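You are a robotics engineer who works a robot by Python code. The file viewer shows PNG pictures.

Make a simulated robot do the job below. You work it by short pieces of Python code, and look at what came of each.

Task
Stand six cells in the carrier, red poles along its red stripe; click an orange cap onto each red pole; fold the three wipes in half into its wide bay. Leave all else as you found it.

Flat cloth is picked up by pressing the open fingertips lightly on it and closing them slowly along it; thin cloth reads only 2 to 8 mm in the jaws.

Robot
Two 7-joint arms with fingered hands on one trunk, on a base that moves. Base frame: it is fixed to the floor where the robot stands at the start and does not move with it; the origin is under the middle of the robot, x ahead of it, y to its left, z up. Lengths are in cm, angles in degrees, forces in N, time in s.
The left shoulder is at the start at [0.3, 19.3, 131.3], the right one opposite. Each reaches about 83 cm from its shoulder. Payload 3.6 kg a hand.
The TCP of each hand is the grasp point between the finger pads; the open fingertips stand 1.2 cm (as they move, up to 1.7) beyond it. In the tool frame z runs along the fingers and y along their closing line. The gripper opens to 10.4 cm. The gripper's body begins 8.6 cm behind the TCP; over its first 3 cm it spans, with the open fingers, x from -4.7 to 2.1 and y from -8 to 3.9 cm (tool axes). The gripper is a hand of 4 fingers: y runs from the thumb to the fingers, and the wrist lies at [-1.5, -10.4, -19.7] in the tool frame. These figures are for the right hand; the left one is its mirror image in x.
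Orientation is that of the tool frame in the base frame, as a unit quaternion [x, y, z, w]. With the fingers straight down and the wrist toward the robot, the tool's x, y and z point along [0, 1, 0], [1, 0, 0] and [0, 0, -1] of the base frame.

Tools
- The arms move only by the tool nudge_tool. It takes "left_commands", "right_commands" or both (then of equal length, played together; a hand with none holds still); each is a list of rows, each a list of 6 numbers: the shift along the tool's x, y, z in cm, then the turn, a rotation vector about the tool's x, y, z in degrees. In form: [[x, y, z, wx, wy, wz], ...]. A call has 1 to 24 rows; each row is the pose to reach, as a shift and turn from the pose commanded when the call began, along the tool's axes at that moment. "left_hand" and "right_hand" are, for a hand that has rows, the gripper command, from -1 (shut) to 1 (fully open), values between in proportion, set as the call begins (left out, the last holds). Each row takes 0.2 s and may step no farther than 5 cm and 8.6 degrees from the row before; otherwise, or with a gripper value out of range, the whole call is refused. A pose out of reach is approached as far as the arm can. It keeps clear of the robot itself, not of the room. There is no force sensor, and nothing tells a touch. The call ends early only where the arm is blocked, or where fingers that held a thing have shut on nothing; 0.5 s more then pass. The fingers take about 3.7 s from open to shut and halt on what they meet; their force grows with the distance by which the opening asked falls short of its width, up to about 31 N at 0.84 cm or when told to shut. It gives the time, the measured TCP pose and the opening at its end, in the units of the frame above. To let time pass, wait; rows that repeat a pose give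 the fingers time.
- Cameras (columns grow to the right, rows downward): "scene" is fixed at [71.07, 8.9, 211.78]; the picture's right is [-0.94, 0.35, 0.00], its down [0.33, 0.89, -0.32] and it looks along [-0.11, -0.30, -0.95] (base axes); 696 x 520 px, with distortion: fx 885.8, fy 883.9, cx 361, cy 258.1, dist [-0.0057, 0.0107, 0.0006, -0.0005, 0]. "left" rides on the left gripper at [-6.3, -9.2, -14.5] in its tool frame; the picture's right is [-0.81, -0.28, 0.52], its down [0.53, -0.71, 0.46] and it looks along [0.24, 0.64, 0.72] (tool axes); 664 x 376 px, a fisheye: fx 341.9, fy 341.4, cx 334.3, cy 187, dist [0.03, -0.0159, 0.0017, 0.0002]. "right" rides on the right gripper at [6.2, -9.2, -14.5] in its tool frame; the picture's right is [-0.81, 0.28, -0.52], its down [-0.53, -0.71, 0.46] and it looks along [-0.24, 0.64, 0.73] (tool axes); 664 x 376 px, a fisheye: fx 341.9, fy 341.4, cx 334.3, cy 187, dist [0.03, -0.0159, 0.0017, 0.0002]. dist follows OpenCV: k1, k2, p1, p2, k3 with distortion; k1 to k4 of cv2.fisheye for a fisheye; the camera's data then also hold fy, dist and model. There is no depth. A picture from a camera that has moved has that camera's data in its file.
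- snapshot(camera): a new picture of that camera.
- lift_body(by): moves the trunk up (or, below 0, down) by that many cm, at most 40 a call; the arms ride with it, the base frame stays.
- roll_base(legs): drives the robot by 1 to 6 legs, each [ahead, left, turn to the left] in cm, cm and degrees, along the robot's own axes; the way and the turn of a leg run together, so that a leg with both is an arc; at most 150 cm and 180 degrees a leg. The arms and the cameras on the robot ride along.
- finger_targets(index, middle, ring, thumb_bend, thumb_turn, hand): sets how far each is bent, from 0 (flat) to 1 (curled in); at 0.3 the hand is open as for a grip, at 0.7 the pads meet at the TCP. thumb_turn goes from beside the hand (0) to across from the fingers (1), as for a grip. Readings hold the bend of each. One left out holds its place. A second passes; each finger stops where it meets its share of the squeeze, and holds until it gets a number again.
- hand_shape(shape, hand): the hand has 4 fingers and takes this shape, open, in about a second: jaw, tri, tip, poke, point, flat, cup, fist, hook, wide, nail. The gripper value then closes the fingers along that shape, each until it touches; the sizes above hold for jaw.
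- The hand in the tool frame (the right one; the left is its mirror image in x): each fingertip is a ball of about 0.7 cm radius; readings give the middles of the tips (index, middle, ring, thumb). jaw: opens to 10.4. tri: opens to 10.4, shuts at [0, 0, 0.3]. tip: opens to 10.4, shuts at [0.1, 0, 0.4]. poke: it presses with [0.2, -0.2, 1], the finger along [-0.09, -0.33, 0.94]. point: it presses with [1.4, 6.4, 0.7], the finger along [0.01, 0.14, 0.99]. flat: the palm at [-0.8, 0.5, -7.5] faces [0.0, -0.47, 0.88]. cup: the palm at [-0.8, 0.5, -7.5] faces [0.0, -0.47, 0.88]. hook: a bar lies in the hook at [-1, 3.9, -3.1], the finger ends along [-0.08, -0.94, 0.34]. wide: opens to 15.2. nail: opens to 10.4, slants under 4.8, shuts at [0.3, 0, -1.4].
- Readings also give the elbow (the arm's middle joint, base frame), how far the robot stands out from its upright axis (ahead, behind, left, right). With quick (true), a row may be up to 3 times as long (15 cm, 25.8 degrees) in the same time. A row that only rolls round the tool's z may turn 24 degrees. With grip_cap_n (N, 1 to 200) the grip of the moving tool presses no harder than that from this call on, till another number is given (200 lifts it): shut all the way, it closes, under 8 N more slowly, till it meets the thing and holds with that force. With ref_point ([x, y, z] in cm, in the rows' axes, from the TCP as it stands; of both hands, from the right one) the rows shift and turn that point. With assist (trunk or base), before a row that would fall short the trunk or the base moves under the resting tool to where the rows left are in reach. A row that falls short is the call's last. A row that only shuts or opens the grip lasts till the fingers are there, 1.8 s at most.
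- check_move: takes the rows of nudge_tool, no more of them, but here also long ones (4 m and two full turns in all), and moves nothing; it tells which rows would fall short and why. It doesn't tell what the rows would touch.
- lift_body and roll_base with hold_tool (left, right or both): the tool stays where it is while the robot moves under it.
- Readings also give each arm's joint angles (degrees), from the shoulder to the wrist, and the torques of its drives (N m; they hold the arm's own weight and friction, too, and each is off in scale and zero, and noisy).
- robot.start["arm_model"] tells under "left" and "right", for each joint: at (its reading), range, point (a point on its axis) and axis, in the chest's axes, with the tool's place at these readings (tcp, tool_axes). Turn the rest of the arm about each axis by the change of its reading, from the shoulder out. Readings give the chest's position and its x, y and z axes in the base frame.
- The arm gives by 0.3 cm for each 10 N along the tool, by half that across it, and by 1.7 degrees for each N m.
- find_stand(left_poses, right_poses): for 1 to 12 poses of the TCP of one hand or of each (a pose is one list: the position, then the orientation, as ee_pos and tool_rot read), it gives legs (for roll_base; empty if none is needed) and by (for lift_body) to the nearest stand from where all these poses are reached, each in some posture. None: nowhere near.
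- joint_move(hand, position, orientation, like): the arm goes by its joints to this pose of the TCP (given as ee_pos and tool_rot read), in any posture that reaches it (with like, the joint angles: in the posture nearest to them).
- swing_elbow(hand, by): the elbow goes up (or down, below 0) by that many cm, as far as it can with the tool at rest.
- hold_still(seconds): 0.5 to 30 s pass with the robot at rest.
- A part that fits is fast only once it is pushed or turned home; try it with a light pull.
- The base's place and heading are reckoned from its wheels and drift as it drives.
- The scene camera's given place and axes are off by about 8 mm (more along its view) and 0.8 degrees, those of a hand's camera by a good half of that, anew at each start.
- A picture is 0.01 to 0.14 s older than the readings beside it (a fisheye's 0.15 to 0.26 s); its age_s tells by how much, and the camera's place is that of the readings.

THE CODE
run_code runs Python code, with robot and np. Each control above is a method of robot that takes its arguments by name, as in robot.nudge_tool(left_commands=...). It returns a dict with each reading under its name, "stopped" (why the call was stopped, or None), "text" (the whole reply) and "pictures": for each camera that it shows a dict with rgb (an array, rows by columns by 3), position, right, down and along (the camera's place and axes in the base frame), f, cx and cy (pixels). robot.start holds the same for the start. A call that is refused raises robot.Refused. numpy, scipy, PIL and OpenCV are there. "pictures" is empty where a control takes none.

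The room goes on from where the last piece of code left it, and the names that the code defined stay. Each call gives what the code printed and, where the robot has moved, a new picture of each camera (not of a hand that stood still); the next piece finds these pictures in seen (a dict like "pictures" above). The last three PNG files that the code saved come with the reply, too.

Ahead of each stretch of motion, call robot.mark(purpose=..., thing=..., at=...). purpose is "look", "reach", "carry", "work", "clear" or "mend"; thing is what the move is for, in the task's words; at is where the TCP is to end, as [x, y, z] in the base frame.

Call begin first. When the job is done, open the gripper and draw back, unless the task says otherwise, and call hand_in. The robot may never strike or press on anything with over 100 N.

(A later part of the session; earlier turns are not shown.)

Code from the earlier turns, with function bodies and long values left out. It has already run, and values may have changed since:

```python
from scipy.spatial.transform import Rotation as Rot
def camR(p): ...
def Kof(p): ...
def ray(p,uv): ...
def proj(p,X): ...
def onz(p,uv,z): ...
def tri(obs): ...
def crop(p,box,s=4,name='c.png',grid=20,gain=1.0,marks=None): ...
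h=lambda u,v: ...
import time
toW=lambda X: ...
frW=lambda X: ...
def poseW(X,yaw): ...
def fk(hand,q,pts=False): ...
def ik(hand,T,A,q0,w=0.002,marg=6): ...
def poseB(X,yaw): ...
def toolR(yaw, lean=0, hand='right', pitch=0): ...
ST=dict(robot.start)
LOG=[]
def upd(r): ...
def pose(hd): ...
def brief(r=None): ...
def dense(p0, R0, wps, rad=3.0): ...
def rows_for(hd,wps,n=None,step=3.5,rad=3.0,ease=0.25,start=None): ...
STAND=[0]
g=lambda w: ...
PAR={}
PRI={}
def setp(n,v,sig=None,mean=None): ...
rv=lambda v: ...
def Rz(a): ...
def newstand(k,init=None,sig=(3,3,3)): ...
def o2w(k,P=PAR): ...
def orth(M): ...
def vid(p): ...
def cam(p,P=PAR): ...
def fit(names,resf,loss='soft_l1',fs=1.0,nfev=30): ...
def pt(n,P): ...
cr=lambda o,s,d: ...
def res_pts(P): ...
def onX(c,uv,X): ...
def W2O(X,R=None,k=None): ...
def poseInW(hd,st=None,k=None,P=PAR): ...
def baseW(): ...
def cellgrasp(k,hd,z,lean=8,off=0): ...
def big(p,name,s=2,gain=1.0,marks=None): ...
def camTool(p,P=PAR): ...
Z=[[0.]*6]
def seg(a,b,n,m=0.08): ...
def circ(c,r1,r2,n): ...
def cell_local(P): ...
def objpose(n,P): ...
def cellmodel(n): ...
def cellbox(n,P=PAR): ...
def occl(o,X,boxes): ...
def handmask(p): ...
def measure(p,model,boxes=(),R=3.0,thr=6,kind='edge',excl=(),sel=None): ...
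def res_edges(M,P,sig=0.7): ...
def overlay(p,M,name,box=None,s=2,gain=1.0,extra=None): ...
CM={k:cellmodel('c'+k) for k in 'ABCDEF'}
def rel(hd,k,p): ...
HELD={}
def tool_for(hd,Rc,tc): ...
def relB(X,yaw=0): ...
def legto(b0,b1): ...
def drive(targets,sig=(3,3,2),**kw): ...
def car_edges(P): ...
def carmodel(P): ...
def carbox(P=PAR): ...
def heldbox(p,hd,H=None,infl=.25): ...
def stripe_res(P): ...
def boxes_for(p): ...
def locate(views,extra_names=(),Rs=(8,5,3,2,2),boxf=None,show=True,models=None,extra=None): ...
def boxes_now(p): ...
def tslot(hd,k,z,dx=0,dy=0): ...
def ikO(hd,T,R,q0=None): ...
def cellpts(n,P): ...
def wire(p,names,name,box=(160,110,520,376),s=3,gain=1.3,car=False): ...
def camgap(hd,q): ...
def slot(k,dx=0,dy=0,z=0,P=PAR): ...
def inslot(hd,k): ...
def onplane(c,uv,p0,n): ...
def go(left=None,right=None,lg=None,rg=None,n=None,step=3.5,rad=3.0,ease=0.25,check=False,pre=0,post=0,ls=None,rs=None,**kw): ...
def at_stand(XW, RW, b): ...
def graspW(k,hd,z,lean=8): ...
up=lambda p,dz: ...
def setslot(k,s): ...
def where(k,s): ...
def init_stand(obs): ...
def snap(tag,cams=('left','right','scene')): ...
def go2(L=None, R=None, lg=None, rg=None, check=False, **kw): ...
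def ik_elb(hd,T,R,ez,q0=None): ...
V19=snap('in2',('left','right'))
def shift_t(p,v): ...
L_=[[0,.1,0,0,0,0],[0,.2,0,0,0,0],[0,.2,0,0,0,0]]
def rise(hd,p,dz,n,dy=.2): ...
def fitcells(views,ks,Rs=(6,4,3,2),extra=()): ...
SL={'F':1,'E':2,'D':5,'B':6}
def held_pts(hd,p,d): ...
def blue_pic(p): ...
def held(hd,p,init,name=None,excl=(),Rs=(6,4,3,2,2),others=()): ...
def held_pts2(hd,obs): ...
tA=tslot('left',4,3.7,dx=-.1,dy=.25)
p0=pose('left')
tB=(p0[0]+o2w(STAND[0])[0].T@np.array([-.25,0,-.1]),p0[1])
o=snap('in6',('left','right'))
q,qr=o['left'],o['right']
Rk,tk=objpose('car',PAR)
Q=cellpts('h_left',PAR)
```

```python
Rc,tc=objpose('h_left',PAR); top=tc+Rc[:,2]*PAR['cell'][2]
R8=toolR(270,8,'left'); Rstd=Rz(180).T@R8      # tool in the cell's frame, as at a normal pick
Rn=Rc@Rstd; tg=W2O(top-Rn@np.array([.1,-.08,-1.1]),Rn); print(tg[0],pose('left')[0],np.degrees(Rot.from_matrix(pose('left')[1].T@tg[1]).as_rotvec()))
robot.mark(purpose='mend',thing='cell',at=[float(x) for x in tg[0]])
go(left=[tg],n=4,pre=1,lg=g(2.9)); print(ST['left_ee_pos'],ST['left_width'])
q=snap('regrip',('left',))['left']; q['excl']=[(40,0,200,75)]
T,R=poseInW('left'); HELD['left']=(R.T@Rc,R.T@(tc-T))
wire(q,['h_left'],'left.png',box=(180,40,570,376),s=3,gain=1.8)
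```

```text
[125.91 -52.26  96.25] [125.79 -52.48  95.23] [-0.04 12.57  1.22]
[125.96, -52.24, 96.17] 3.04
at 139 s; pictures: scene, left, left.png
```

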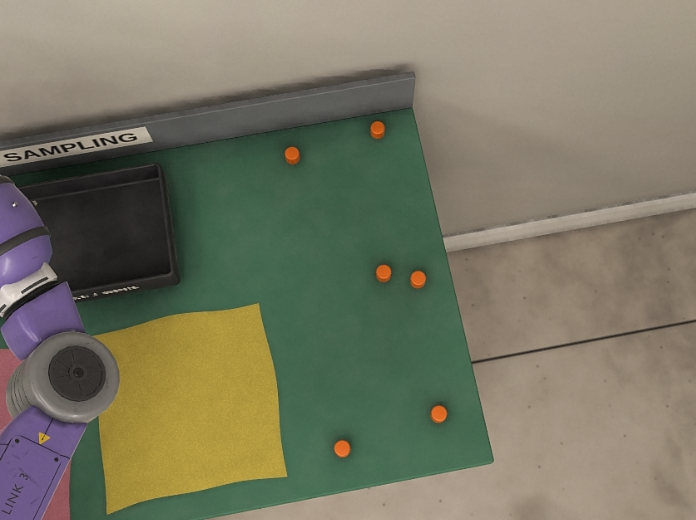

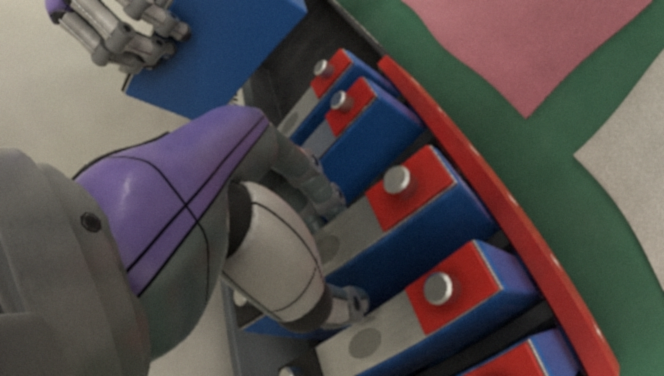

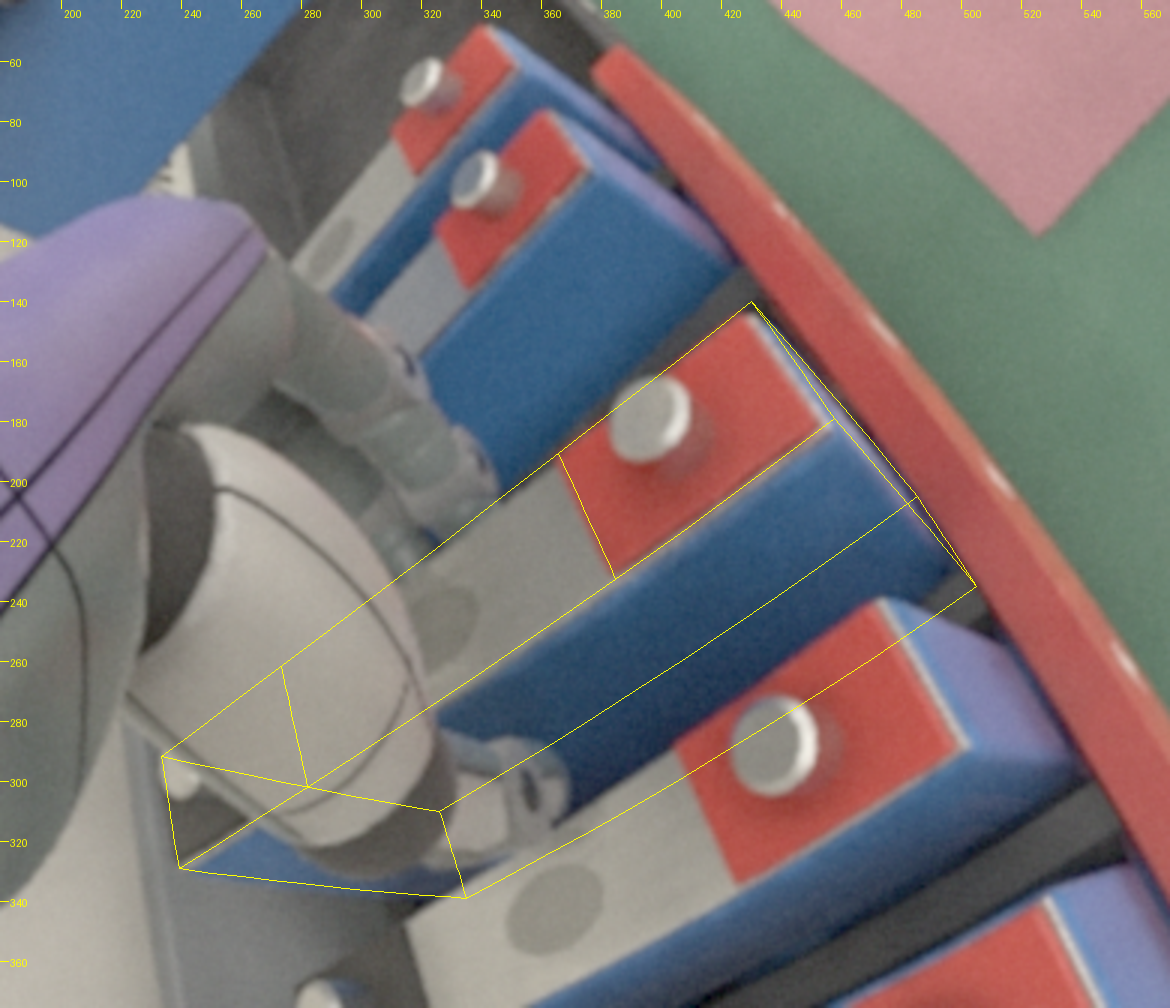

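```python
go2(L=Z,lg=-1,grip_cap_n=200); print(ST['left_width'])
tC=tslot('left',4,3.9,dx=-.08,dy=.05)
robot.mark(purpose='mend',thing='cell',at=[float(x) for x in tC[0]])
go(left=[tC],ls=tg,n=5); print(tC[0],ST['left_ee_pos'],ST['left_joint torques'],ST['left_width'],ST['right_width'])
o=snap('level',('left','right')); q,qr=o['left'],o['right']; q['excl']=[(40,0,200,80)]
M=locate([q],models=[(carmodel,4)]+[(CM[k],6) for k in 'BDEF'],Rs=(4,3,2))
HELD['left']=held('left',q,HELD['left'],Rs=(10,7,4,3,2)); inslot('left',4)
wire(q,['h_left','cD'],'left.png',box=(180,40,570,376),s=3,gain=1.8); wire(qr,['h_left'],'right.png',box=(200,40,370,190),s=6,gain=2.2)
```

```text
2.04
[125.74 -53.03  97.35] [125.81, -53.06, 97.3] [21.52, 1.03, 6.24, 5.48, 1.17, 0.61, 0.35] 1.92 1.64
stand [0.34 0.93 1.52] [0.08 0.05 0.08] base [-13.18  79.94  -0.83] n 308 med px 0.51
left held [ 41.91  86.08  89.45   2.19  -0.81 179.04] n [36, 23] med 0.59
   in tool: top centre [ 0.11 -0.21 -1.18] u [-0.99  0.   -0.15] up [ 0.15 -0.04 -0.99]
left slot 4 offset [-0.31 -0.06  3.86] turn [-2.19  0.81 -0.06]
at 142 s; pictures: scene, left, left.png, right.png
```

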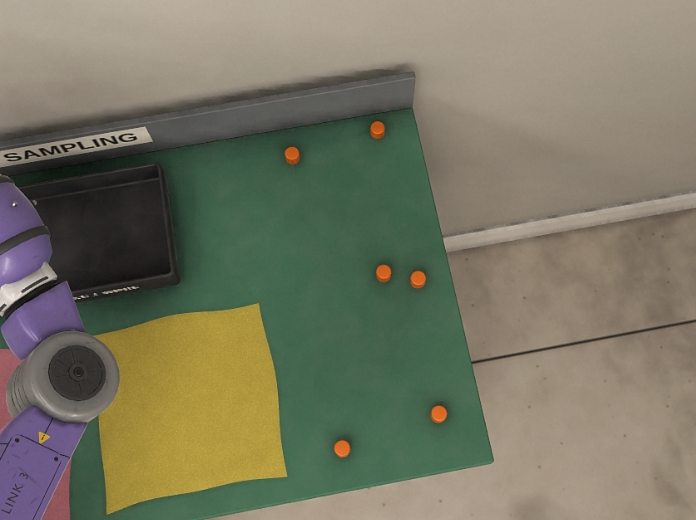

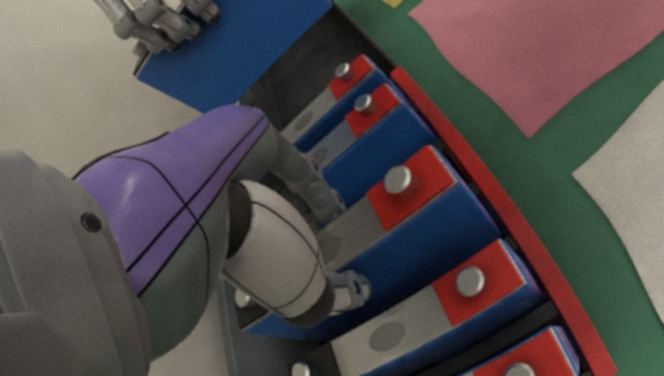

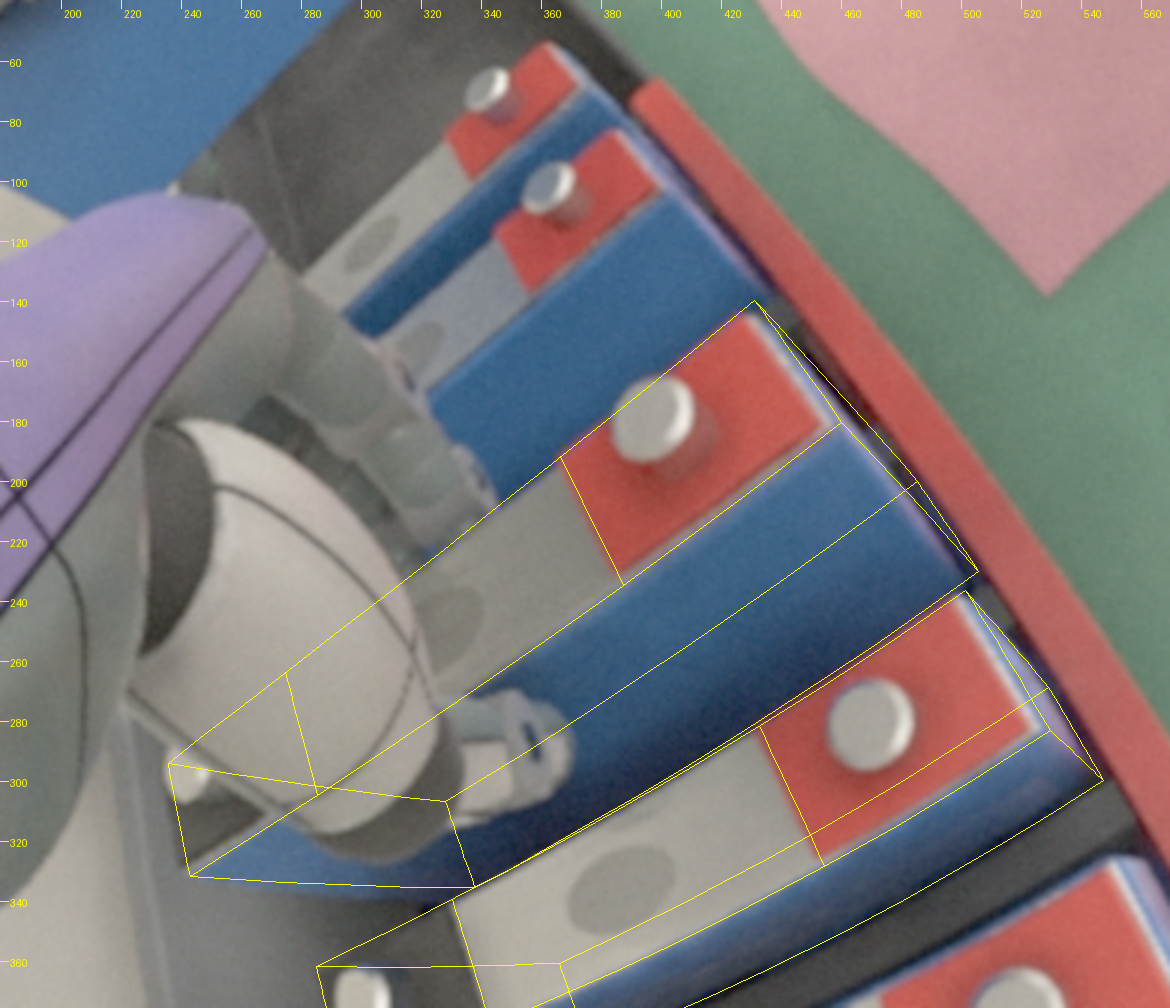

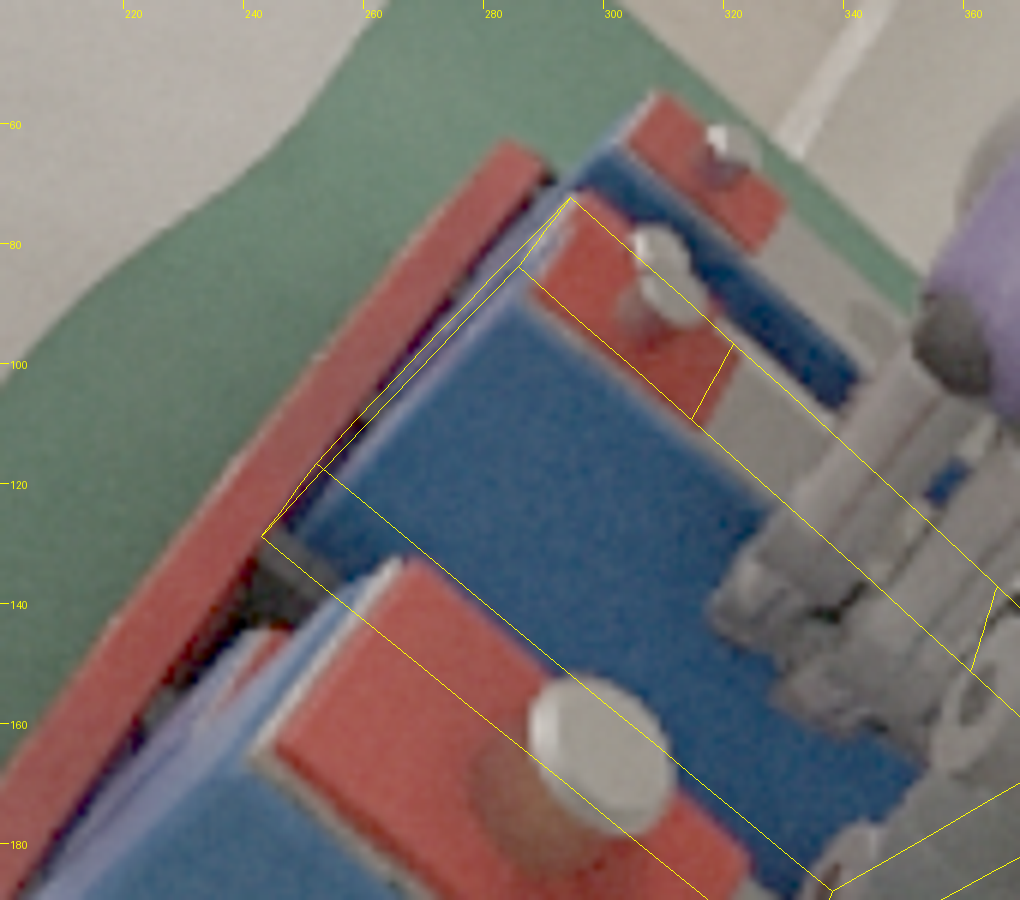

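```python
tD=up(tC,-2.8)
robot.mark(purpose='carry',thing='cell',at=[float(x) for x in tD[0]])
go(left=[tD],ls=tC,n=5,ease=.35); print(tD[0],ST['left_ee_pos'],ST['left_joint torques'],ST['left_width'],ST['right_width'])
o=snap('in7',('left','right')); q,qr=o['left'],o['right']; q['excl']=[(40,0,200,80)]
crop(q,(180,40,570,376),s=3,gain=1.6,name='left.png')
```

```text
[125.74 -53.03  94.55] [125.8, -53.02, 94.51] [20.64, 0.5, 6.13, 5.41, 1.21, 0.47, 0.31] 1.92 1.68
at 144 s; pictures: scene, left, left.png
```

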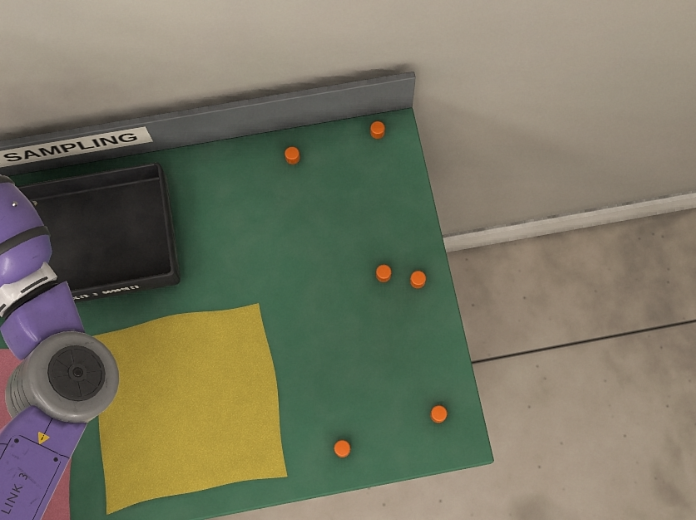

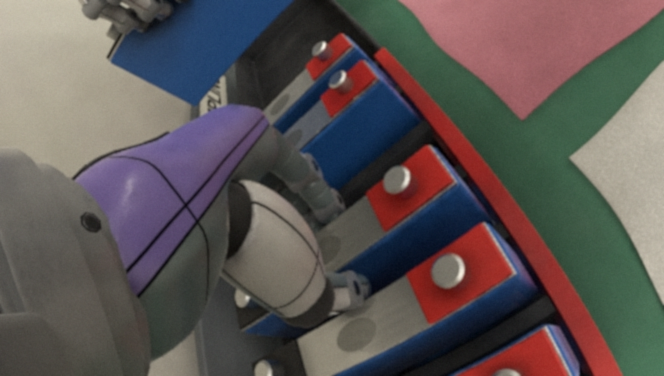

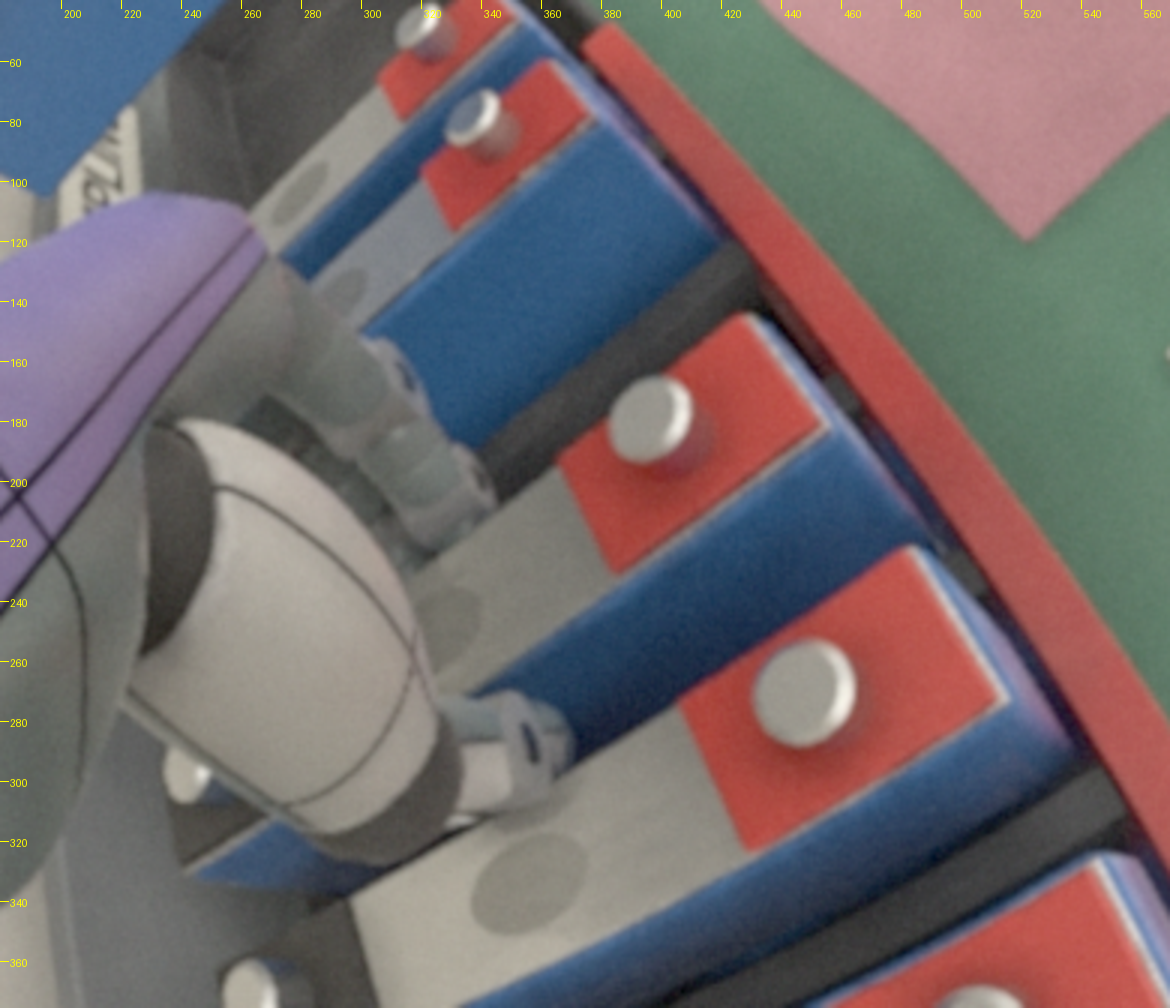

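```python
robot.mark(purpose='clear',thing='cell',at=[float(x) for x in up(tD,6)[0]])
go2(L=L_+rise('left',tD,6,4),lg=g(2.9)); INHAND={'right':'A'}; setslot('C',4); SL['C']=4
V28=snap('out3',('left','right')); V28['right']['excl']=[(330,0,664,150)]; V28['left']['excl']=[(100,0,345,115)]
M=locate([V28['left']],models=[(carmodel,4)]+[(CM[k],6) for k in 'BDEF'],Rs=(4,3,2))
M=fitcells([V28['left']],'BDEFC')
for k,s in SL.items(): where(k,s)
HELD['right']=held('right',V28['right'],HELD['right'],Rs=(14,10,7,4,3,2))
wire(V28['left'],['cC'],'left.png',box=(220,40,620,376),s=3,gain=1.8,car=True)
```

```text
stand [0.42 0.9  1.39] [0.08 0.05 0.08] base [-13.17  80.03  -0.96] n 367 med px 0.54
F in slot 1 offset [-0.13  0.38  1.  ] turn 1.59
E in slot 2 offset [-0.04  0.41  0.99] turn 0.48
D in slot 5 offset [-0.03  0.13  0.7 ] turn -0.04
B in slot 6 offset [-0.02  0.26  0.86] turn 0.19
C in slot 4 offset [-0.08  0.11  0.84] turn -0.01
right held [ 41.13  67.37  99.27   2.53  -0.49 169.78] n [37, 32] med 0.5
   in tool: top centre [-0.6  -0.09 -1.03] u [ 0.97  0.16 -0.16] up [-0.17  0.04 -0.98]
at 147 s; pictures: scene, left, left.png
```

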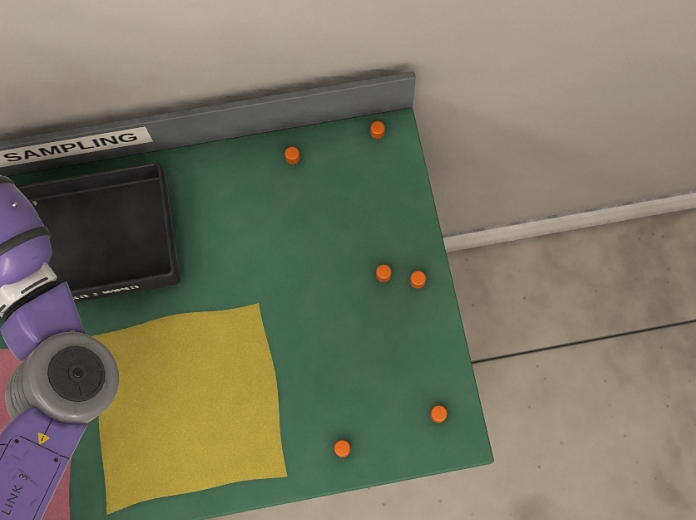

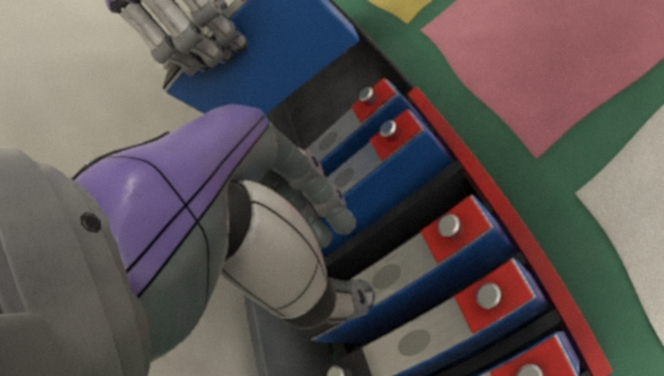

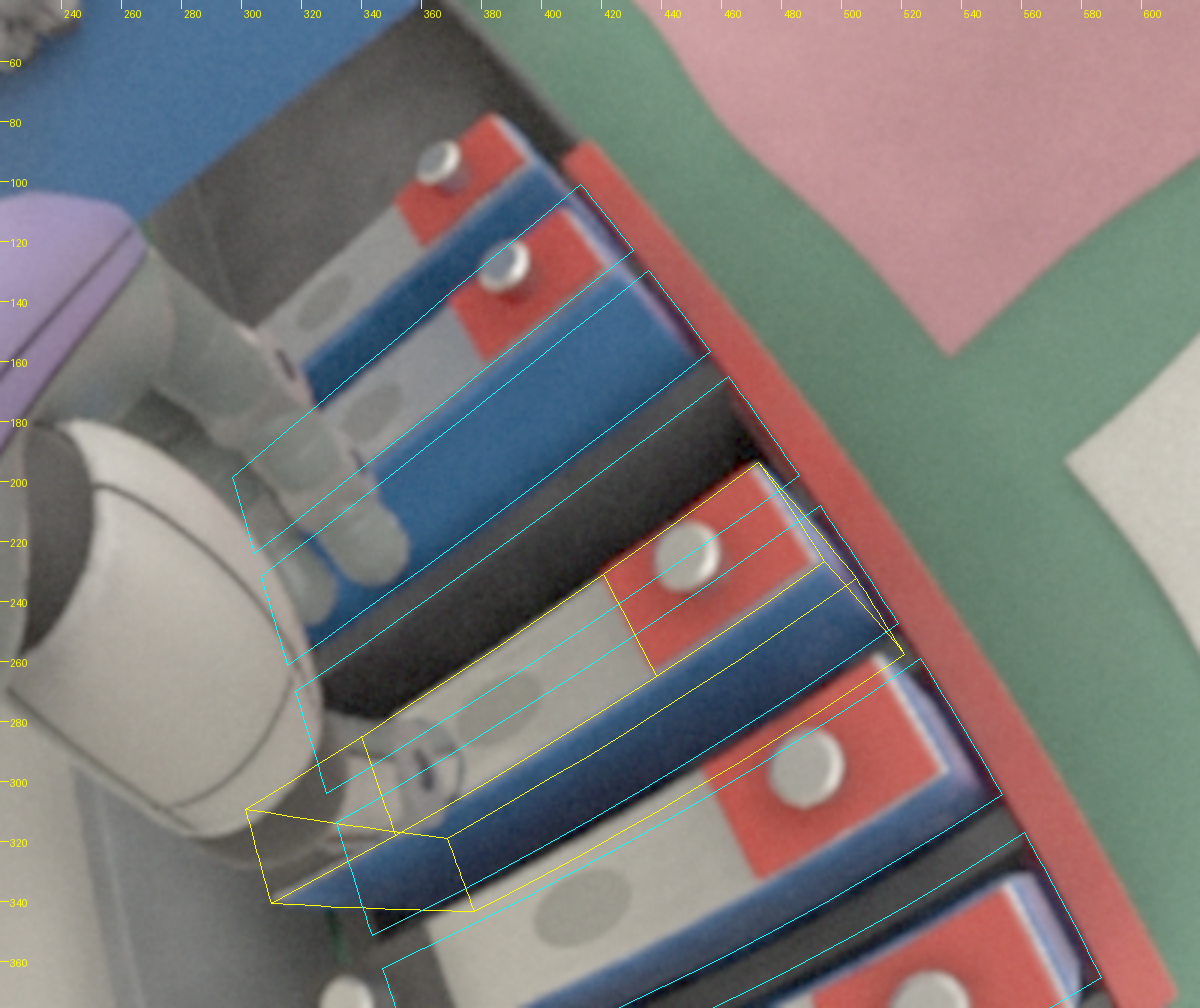

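```python
brief()
for i,p in enumerate(LOG): print(i,p['cam'][0],p['tag'],p['stand'],end=' | ')
crop(V19['right'],(165,195,300,320),s=9,gain=1.8,name='c.png')
crop(V19['left'],(400,200,545,325),s=8,gain=1.2,name='c2.png')
```

```text
t 146.9 stopped None base [130.17, 2.41, -101.8] out [59.0, 26.0, 37.0, 40.0] chest [130.61, 3.95, 131.58] trunk [-53.7, -0.1]
  left [125.62, -52.87, 100.51] [-0.628, 0.775, -0.046, -0.053] w 2.92 q [68.0, 22.4, -53.8, 61.8, 84.6, -73.1, -66.7] elb [153.0, -30.3, 118.6]
  right [108.05, -48.35, 107.18] [0.775, 0.628, -0.061, 0.046] w 1.68 q [70.0, 28.7, -47.5, 69.8, 85.6, -81.7, -63.4] elb [93.1, -17.0, 120.4]
0 s start 0 | 1 r start 0 | 2 l start 0 | 3 l flip 0 | 4 r flip 0 | 5 s flip 0 | 6 l end0 1 | 7 r end0 1 | 8 s end0 1 | 9 l hover1 1 | 10 r hover1 1 | 11 s hover1 1 | 12 l grip1 1 | 13 r grip1 1 | 14 s grip1 1 | 15 l lift1 1 | 16 r lift1 1 | 17 s lift1 1 | 18 l carry1 1 | 19 r carry1 1 | 20 s carry1 1 | 21 l front0 2 | 22 r front0 2 | 23 s front0 2 | 24 l front1 3 | 25 r front1 3 | 26 l over1 3 | 27 r over1 3 | 28 l in1 3 | 29 r in1 3 | 30 l out1 3 | 31 r out1 3 | 32 l standD 4 | 33 r standD 4 | 34 s standD 4 | 35 l gripD 4 | 36 l standE 5 | 37 r standE 5 | 38 s standE 5 | 39 r gripE 5 | 40 l carry2 5 | 41 r carry2 5 | 42 l slots2 6 | 43 r slots2 6 | 44 l over2 6 | 45 r over2 6 | 46 l in2 6 | 47 r in2 6 | 48 l out2 6 | 49 r out2 6 | 50 l standC 7 | 51 r standC 7 | 52 s standC 7 | 53 l gripC 7 | 54 l standA 8 | 55 r standA 8 | 56 s standA 8 | 57 r gripA 8 | 58 l slots3 9 | 59 r slots3 9 | 60 l over3 9 | 61 r over3 9 | 62 l in3 9 | 63 r in3 9 | 64 l ease 9 | 65 l re 9 | 66 l in4 9 | 67 r in4 9 | 68 l in5 9 | 69 r in5 9 | 70 l in6 9 | 71 r in6 9 | 72 l regrip 9 | 73 l level 9 | 74 r level 9 | 75 l in7 9 | 76 r in7 9 | 77 l out3 9 | 78 r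 out3 9 |
at 147 s; pictures: c.png, c2.png
```

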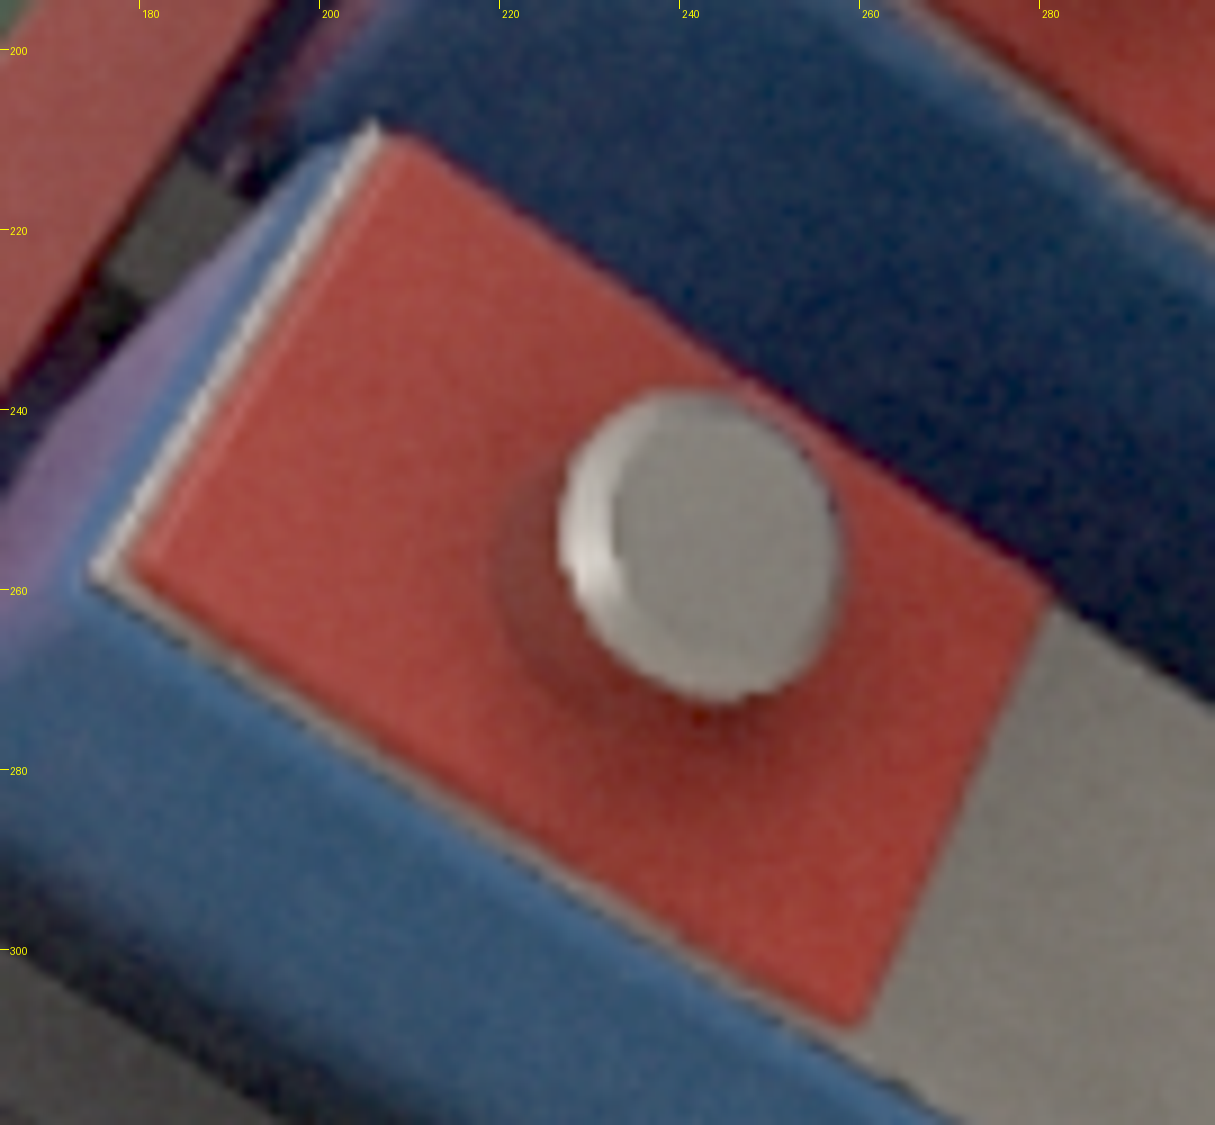

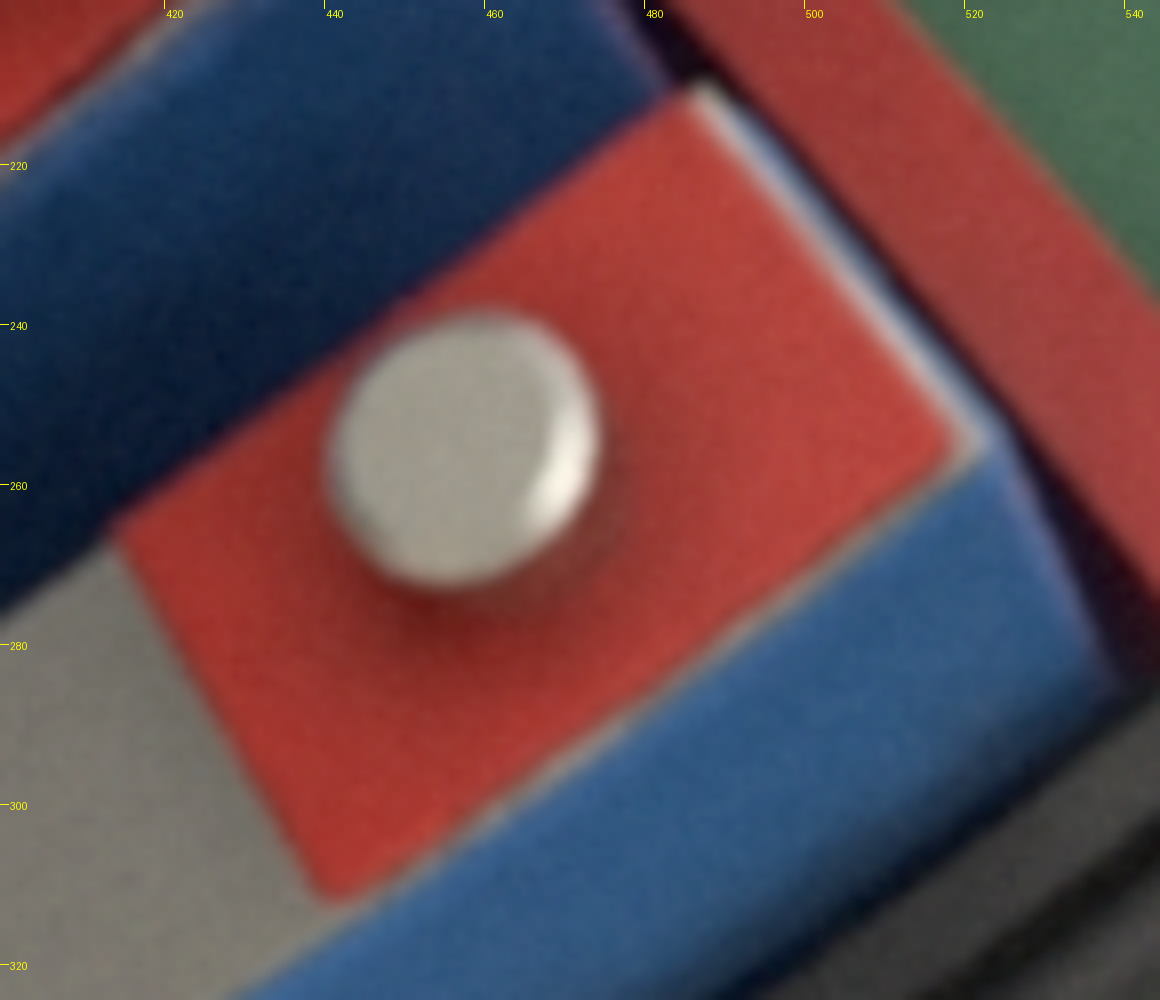

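```python
import copy
PAR_OLD=copy.deepcopy(PAR)
#            a    a2   w2   delta  e1  e2  rp   pd   hp(lower chamfer)
setp('fine',[3.4,7.2,1.17,0.08,1.1,0.7,0.64,5.3,1.08],[.2,.2,.1,.03,.1,.1,.1,.1,.2]); setp('fl',0.72,.3)
_fc={}
def fine_local(P):
    key=(*P['cell'],*P['fine'])
    if key in _fc: return _fc[key]
    L,T,H=P['cell']; a,a2,w,dl,e1,e2,rp,pd,hp=P['fine']; l,t=L/2,T/2; E=[];N=[];K=[]
    def add(e,n,k): E.append(e); N.append(np.tile(n,(len(e[0]),1))); K.append(np.full(len(e[0]),k))
    for z,sg in((H,1),(H+dl,-1)):
        for s in(1,-1): add(seg((a,s*w,z),(a2,s*w,z),7,.1),(0,s*sg,0),0)
        add(seg((a,-w,z),(a,w,z),6,.15),(-sg,0,0),0); add(seg((a2,-w,z),(a2,w,z),6,.15),(sg,0,0),0)
        add(seg((-a,-w,z),(-a,w,z),5,.15),(sg,0,0),1)
    add(circ((0,0,H+.02),e1,e2,14),(0,0,0),1); add(circ((pd,0,H+hp),rp,rp,16),(0,0,0),2); add(circ((-pd,0,H+hp),rp,rp,12),(0,0,0),3)
    for s in(1,-1):
        add(seg((-l,s*t,0),(l,s*t,0),10),(0,s,0),4)
        for s2 in(1,-1): add(seg((s*l,s2*t,0),(s*l,s2*t,H),6,.12),(s*1.,s2*1.,9),5)
    if len(_fc)>200: _fc.clear()
    _fc[key]=(np.vstack([e[0] for e in E]),np.vstack([e[1] for e in E]),np.vstack(N).astype(float),np.concatenate(K)); return _fc[key]
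def objpose(n,P):
    v=P[n]
    if len(v)==3: return Rz(v[2]),np.r_[v[:2],P['zt'][0]+(P['fl'][0] if n[0]=='p' else 0)]
    if len(v)==4: return Rz(v[2]),np.r_[v[:2],P['zt'][0]+v[3]]
    return Rz(v[5])@rv([v[3],v[4],0]),v[:3]
_FM={}
def finemodel(n):
    if n not in _FM:
        def f(P):
            R,t=objpose(n,P); X,T,_,_=fine_local(P); return X@R.T+t,T@R.T
        _FM[n]=f
    return _FM[n]
def chan(p,kind):
    if kind not in p:
        a=p['rgb'].astype(float); a*=110/a.mean(); b=a[...,0]-(a[...,1]+a[...,2])/2
        d={k:v for k,v in p.items() if k not in('blue',)}; d['rgb']=np.repeat(b[...,None],3,2)-b.mean()+110; d['mask']=handmask(p); p[kind]=d
    return p[kind]
def meas_fine(p,n,boxes,R,body=True):
    X,T,N,K=fine_local(PAR); Rc,t=objpose(n,PAR); o=Rc.T@(cam(p)['position']-t); d=o-X
    face=(N[:,:2]*d[:,:2]).sum(1)>=0
    sil=(N[:,0]*d[:,0])*(N[:,1]*d[:,1])<0
    steep=d[:,2]/np.linalg.norm(d,axis=1)>.55
    out=[measure(chan(p,'redc'),finemodel(n),boxes,R=R,sel=((K==0)&face)|((K==2)&steep),thr=8),
         measure(p,finemodel(n),boxes,R=R,sel=((K==1)&face)|((K==3)&steep)|(body&(((K==4)&face)|((K==5)&sil))),thr=5)]
    out=[m for m in out if m]
    for m in out: m['p']=p; m['dep']=[n,'cell','fine','zt','fl']
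    return out
def armboxes(p):
    B=[]
    for hd in('left','right'):
        if hd==p['cam']: continue
        T,R=poseInW(hd,p['st'],p['stand']); sx=1 if hd=='right' else -1
        for lo,hi in(((-4.9,-6,-9),(2.8,6.5,1.4)),((-5.2,-12,-24),(3.5,4.5,-7))):
            lo=np.array(lo,float);hi=np.array(hi,float); c=(lo+hi)/2; c[0]*=sx; B.append((R,T+R@c,(hi-lo)/2))
    return B
def stdheld(p,hd):
    s=1 if hd=='right' else -1; Rh=np.c_[[s*.99,0,-.14],[0,-s,0],[-s*.14,0,-.99]]; Rh=orth(Rh)
    return heldbox(p,hd,(Rh,np.array([-.2*s,-.1,-1.1])-Rh[:,2]*9.03),infl=.9)
def gn(M,names,iters=4,sig=.6,fs=1.,verbose=False):
    sizes=[len(PAR[n]) for n in names]; off=dict(zip(names,np.r_[0,np.cumsum(sizes)])); N=sum(sizes)
    def rb(m,c=None,X=None):
        c=cam(m['p']) if c is None else c; X=m['model'](PAR)[0][m['idx']] if X is None else X
        return ((proj(c,X)-m['q'])*m['n']).sum(1)/m.get('sig',sig)
    for it in range(iters):
        Hs=np.zeros((N,N)); gs=np.zeros(N); cams={}; allr=[]
        for m in M:
            p=m['p']; i=vid(p); cn=[n for n in('m_'+p['cam'],f'v{i}' if p['cam']!='scene' else '',f"s{p['stand']}" if p['cam']!='scene' else '') if n in off]
            if i not in cams:
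                L=[]
                for n in cn:
                    for j in range(len(PAR[n])): PAR[n][j]+=1e-3; L.append((off[n]+j,cam(p))); PAR[n][j]-=1e-3
                cams[i]=(cam(p),L)
            c0,L=cams[i]; X0=m['model'](PAR)[0][m['idx']]; r=rb(m,c0,X0); cols=[];J=[]
            for k,c in L: cols.append(k); J.append((rb(m,c,X0)-r)/1e-3)
            for n in m.get('dep',[]):
                if n in off:
                    for j in range(len(PAR[n])):
                        v=PAR[n][j]; PAR[n][j]=v+1e-3; J.append((rb(m,c0)-r)/1e-3); PAR[n][j]=v; cols.append(off[n]+j)
            allr.append(r*m.get('sig',sig))
            if not cols: continue
            J=np.array(J).T; w=1/(1+(r/fs)**2); Hs[np.ix_(cols,cols)]+=J.T@(J*w[:,None]); gs[cols]+=J.T@(w*r)
        for n in names:
            k=np.arange(len(PAR[n]))+off[n]
            if n in PRI: mu,sg=PRI[n]; Hs[k,k]+=1/sg**2; gs[k]+=(PAR[n]-mu)/sg**2
            else: Hs[k,k]+=1e-2
        dx=-np.linalg.solve(Hs,gs)
        for n in names: PAR[n]=PAR[n]+dx[off[n]:off[n]+len(PAR[n])]
    sd=np.sqrt(np.diag(np.linalg.inv(Hs))); e=np.concatenate(allr)
    if verbose: print('n',len(e),'median px',np.median(abs(e)).round(3))
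    return {n:sd[off[n]:off[n]+len(PAR[n])] for n in names}
for k,v in dict(A=[14.21,10.7,89.22],B=[20.33,15.44,-87.68],C=[34.5,10.79,-91.86],D=[42.51,10.07,-89.27],E=[37.4,28.4,-178.9],F=[45.85,34.83,-180.99]).items(): setp('t'+k,v,[1,1,3])
for k,s,dy in(('F',1,.02),('E',2,.13),('C',4,.11),('D',5,.12),('B',6,.2)):
    t=slot(s,0,dy)[1]
    for sfx in('','1','2'): setp('p'+k+sfx,[t[0],t[1],PAR['car'][2]+180],[.4,.5,2])
TV={}
for i in(0,1,2,3,6,7,9,10): TV[i]=(['t'+k for k in'ABCDEF'],[])
for i in(12,13,15,16): TV[i]=(['t'+k for k in'ACDE'],['left','right'])
for i in(32,33): TV[i]=(['t'+k for k in'ACDE'],[])
TV[35]=(['tC'],['left']); TV[36]=TV[37]=(['tE','tC','tA'],['left']); TV[50]=TV[51]=(['tA','tC'],[]); TV[54]=TV[55]=(['tA'],['left'])
for i in(24,26,27,28,29): TV[i]=([],['left','right'])
for i in(30,31): TV[i]=(['pF1','pB1'],[])
for i in(42,43,44,45): TV[i]=(['pF1','pB1'],['left','right'])
for i in(48,49): TV[i]=(['pF2','pE2','pD2','pB2'],[])
for i in(58,59,60): TV[i]=(['pF2','pE2','pD2','pB2'],['left','right'])
for i in(73,75,76): TV[i]=(['pF','pE','pD','pB'],['left','right'])
for i in(77,78): TV[i]=(['pF','pE','pC','pD','pB'],['right'])
def meas_view(p,objs,heldby,R,car=True,far=48):
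    B=carbox()+sum([cellbox(n) for n in objs],[])+sum([stdheld(p,hd) for hd in heldby],[])+(armboxes(p) if p['cam']!='scene' else []); M=[]
    for n in objs:
        if p['cam']=='scene' or np.linalg.norm(objpose(n,PAR)[1]+[0,0,9]-cam(p)['position'])<far: M+=meas_fine(p,n,B,R,body=n[0]=='t')
    if car and (p['stand'] in(3,6) or p['stand']>=9 or p['cam']=='scene' or p['id'] in(10,13,16,37)):
        m=measure(p,carmodel,B,R=R,thr=4)
        if m: m['dep']=['car','card','zt']; m['sig']=1.0; M.append(m)
    return M
for i in TV: PRI[f'v{i}']=(np.zeros(6),np.array([.05]*3+[.08]*3))
gnames=['m_left','m_right','m_scene','zt','cell','fine','fl','car','card']+[f's{k}' for k in(1,3,4,5,6,7,8,9)]+sorted({n for o,_ in TV.values() for n in o})+[f'v{i}' for i in TV if i]
t0=time.time()
for Rr in(3.5,2.5,2):
    GM=sum([meas_view(LOG[i],*TV[i],Rr) for i in TV],[]); sd=gn(GM,gnames,iters=3,verbose=True)
print(time.time()-t0)
for n in gnames[:9]: print(n,PAR[n],sd[n],'was',PAR_OLD.get(n))
Rk=objpose('car',PAR)[0]
for n in gnames:
    if n[0]=='p': print(n,Rk.T@(objpose(n,PAR)[1]-slot(SL[n[1]])[1]),round((PAR[n][2]-PAR['car'][2])%360-180,2))
print('view dev',np.array([PAR[f'v{i}'] for i in TV if i]).std(0))
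```

```text
n 7267 median px 0.228
n 7269 median px 0.208
n 7209 median px 0.201
5.352192401885986
m_left [-0.26 -0.23  0.03 -0.26 -0.17  0.15] [0.1  0.07 0.12 0.05 0.04 0.05] was [-0.19 -0.23  0.13 -0.22 -0.12  0.17]
m_right [-0.36  0.23 -0.39 -0.43 -0.49  0.14] [0.1  0.07 0.12 0.04 0.04 0.05] was [-0.35  0.37 -0.34 -0.34 -0.38  0.22]
m_scene [ 0.25 -0.04  0.71 -0.63  0.18  0.67] [0.17 0.18 0.2  0.08 0.08 0.06] was [ 0.1   0.23  0.87 -0.49  0.26  0.68]
zt [85.76] [0.16] was [85.59]
cell [14.66  2.64  8.97] [0.02 0.01 0.02] was [14.69  2.55  9.03]
fine [3.43 7.2  1.2  0.2  1.1  0.7  0.66 5.3  1.06] [0.   0.01 0.   0.01 0.   0.   0.   0.01 0.01] was None
fl [0.68] [0.02] was None
car [32.85 39.82 -0.79] [0.06 0.07 0.08] was [32.89 39.73 -0.9 ]
card [17.55 58.48  5.12 30.49  4.55  0.99  4.76 -0.39  0.81  4.68] [0.05 0.1  0.06 0.08 0.01 0.01 0.03 0.01 0.01 0.08] was [17.53 58.58  5.23 30.61  4.55  0.98  4.97 -0.45  0.78  4.42]
pB [0.04 0.1  0.68] -0.39
pB1 [0.04 0.16 0.68] -0.51
pB2 [0.04 0.1  0.68] -0.49
pC [-0.   -0.07  0.68] 0.22
pD [-0.    0.    0.68] -0.02
pD2 [-0.    0.03  0.68] 0.03
pE [0.04 0.05 0.68] 0.2
pE2 [ 0.04 -0.    0.68] -0.35
pF [-0.02 -0.03  0.68] 1.33
pF1 [-0.03 -0.02  0.68] 0.46
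pF2 [-0.01 -0.11  0.68] 0.42
view dev [0.03 0.03 0.04 0.04 0.04 0.03]
at 147 s; pictures: none, as the robot has not moved
```

```python
PL=['pF','pE','pC','pD','pB']
def locate2(views,objs,heldby,Rs=(4,3,2),free=(),car=True,reset=True):
    k=f's{STAND[0]}'
    for p in views: PRI[f'v{vid(p)}']=(np.zeros(6),np.array([.04]*3+[.05]*3))
    for Rr in Rs:
        M=sum([meas_view(p,objs,heldby,Rr,car) for p in views],[])
        sd=gn(M,[k]+list(free)+[f'v{vid(p)}' for p in views if p['cam']!='scene'],iters=4,fs=max(1,Rr/2),verbose=Rr==Rs[-1])
    print('stand',PAR[k],'base',baseW()); return M
def held(hd,p,init,name=None,Rs=(6,4,3,2,2),others=(),objs=None):
    n='h_'+hd; T,R=poseInW(hd,p['st'],p['stand']); Rc=R@init[0]; tc=R@init[1]+T
    yaw=np.degrees(np.arctan2(Rc[1,0],Rc[0,0])); v=np.degrees(Rot.from_matrix(Rz(-yaw)@Rc).as_rotvec())
    setp(n,np.r_[tc,v[0],v[1],yaw+v[2]],[.4,.4,.3,3,3,4])
    tips=np.array(p['st'][hd+'_fingertips']); mid=R@((tips[:3].mean(0)+tips[3])/2)+T
    def ex(P):
        Rc,tc=objpose(n,P); return [((mid-tc)@Rc[:,1])/.08]
    ob=carbox()+sum([cellbox(k) for k in (PL if objs is None else objs)],[])
    for Rr in Rs:
        M=meas_fine(p,n,cellbox(n)+ob,Rr)+sum([meas_fine(o_,n,cellbox(n)+ob+armboxes(o_)[1:]+fingerbox(o_,hd),Rr) for o_ in others],[])
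        fit([n],lambda P:np.r_[res_edges(M,P),ex(P)],loss='cauchy',nfev=8,fs=max(1,Rr/2))
    Rc,tc=objpose(n,PAR); print(hd,'held n',[len(m['idx']) for m in M],'med px',(np.median(abs(res_edges(M,PAR)))*.7).round(2))
    if name: overlay(p,M,name,gain=1.8 if hd=='right' else 1.2,box=(130,100,490,376) if hd=='right' else (190,100,550,376),s=3)
    out=(R.T@Rc,R.T@(tc-T)); print('   in tool: top centre',out[1]+out[0][:,2]*PAR['cell'][2],'u',out[0][:,0].round(3),'up',out[0][:,2].round(3)); return out
def fingerbox(p,hd):
    T,R=poseInW(hd,p['st'],p['stand']); sx=1 if hd=='right' else -1
    return [(R,T+R@np.array([-1.1*sx,3.2,-3.8]),np.array([2.9,2.2,5.]))]
HELD['right']=held('right',V28['right'],HELD['right'],Rs=(5,3,2,2))
pl=pose('left'); tl=(pl[0]+o2w(STAND[0])[0].T@np.array([-1.5,13,3.5]),pl[1])
tr0,tr=tslot('right',3,12.3,dx=.02),tslot('right',3,5.9,dx=.02)
Lr=rows_for('left',[tl],n=6,ease=.3); Rr_=rows_for('right',[tslot('right',3,13.6,dx=-.5,dy=-7),tr0,tr],n=12,rad=.8,ease=.3)
if go2(Lr,Rr_+rows_for('right',[tslot('right',3,1.4)],n=1),check=True):
    robot.mark(purpose='carry',thing='cell',at=[float(x) for x in tr[0]])
    go2(Lr,Rr_); brief()
    V29=snap('over4',('left','right'))
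    M=locate2(list(V29.values()),PL,['right'])
    HELD['right']=held('right',V29['right'],HELD['right'],'right.png',Rs=(12,8,5,3,2),others=[V29['left']]); inslot('right',3)
    wire(V29['left'],['h_right'],'left.png',box=(200,0,480,220),s=4,gain=1.5)
```

```text
right held n [40, 22] med px 0.15
   in tool: top centre [-0.47 -0.07 -1.01] u [ 0.97  0.16 -0.16] up [-0.16  0.03 -0.99]
13 rows: every row is in reach
t 150.3 stopped None base [130.17, 2.41, -101.8] out [60.0, 26.0, 44.0, 29.0] chest [130.62, 3.95, 131.59] trunk [-53.7, -0.1]
  left [138.63, -53.88, 103.94] [-0.628, 0.775, -0.046, -0.053] w 2.88 q [67.4, 37.8, -49.0, 66.8, 92.9, -80.9, -74.4] elb [161.2, -28.6, 120.4]
  right [121.67, -52.02, 99.74] [0.72, 0.688, -0.052, 0.067] w 1.68 q [69.5, 7.3, -51.6, 49.0, 81.1, -73.8, -75.7] elb [103.8, -21.6, 118.7]
n 504 median px 0.279
stand [0.29 1.06 1.3 ] base [-13.3   79.87  -1.05]
right held n [38, 12, 31, 5] med px 0.43
   in tool: top centre [-0.55 -0.04 -0.89] u [ 0.97  0.1  -0.2 ] up [-0.2   0.07 -0.98]
right slot 3 offset [-0.14 -0.31  5.99] turn [-2.54  1.81  3.22]
at 150 s; pictures: scene, right, left, right.png, left.png
```

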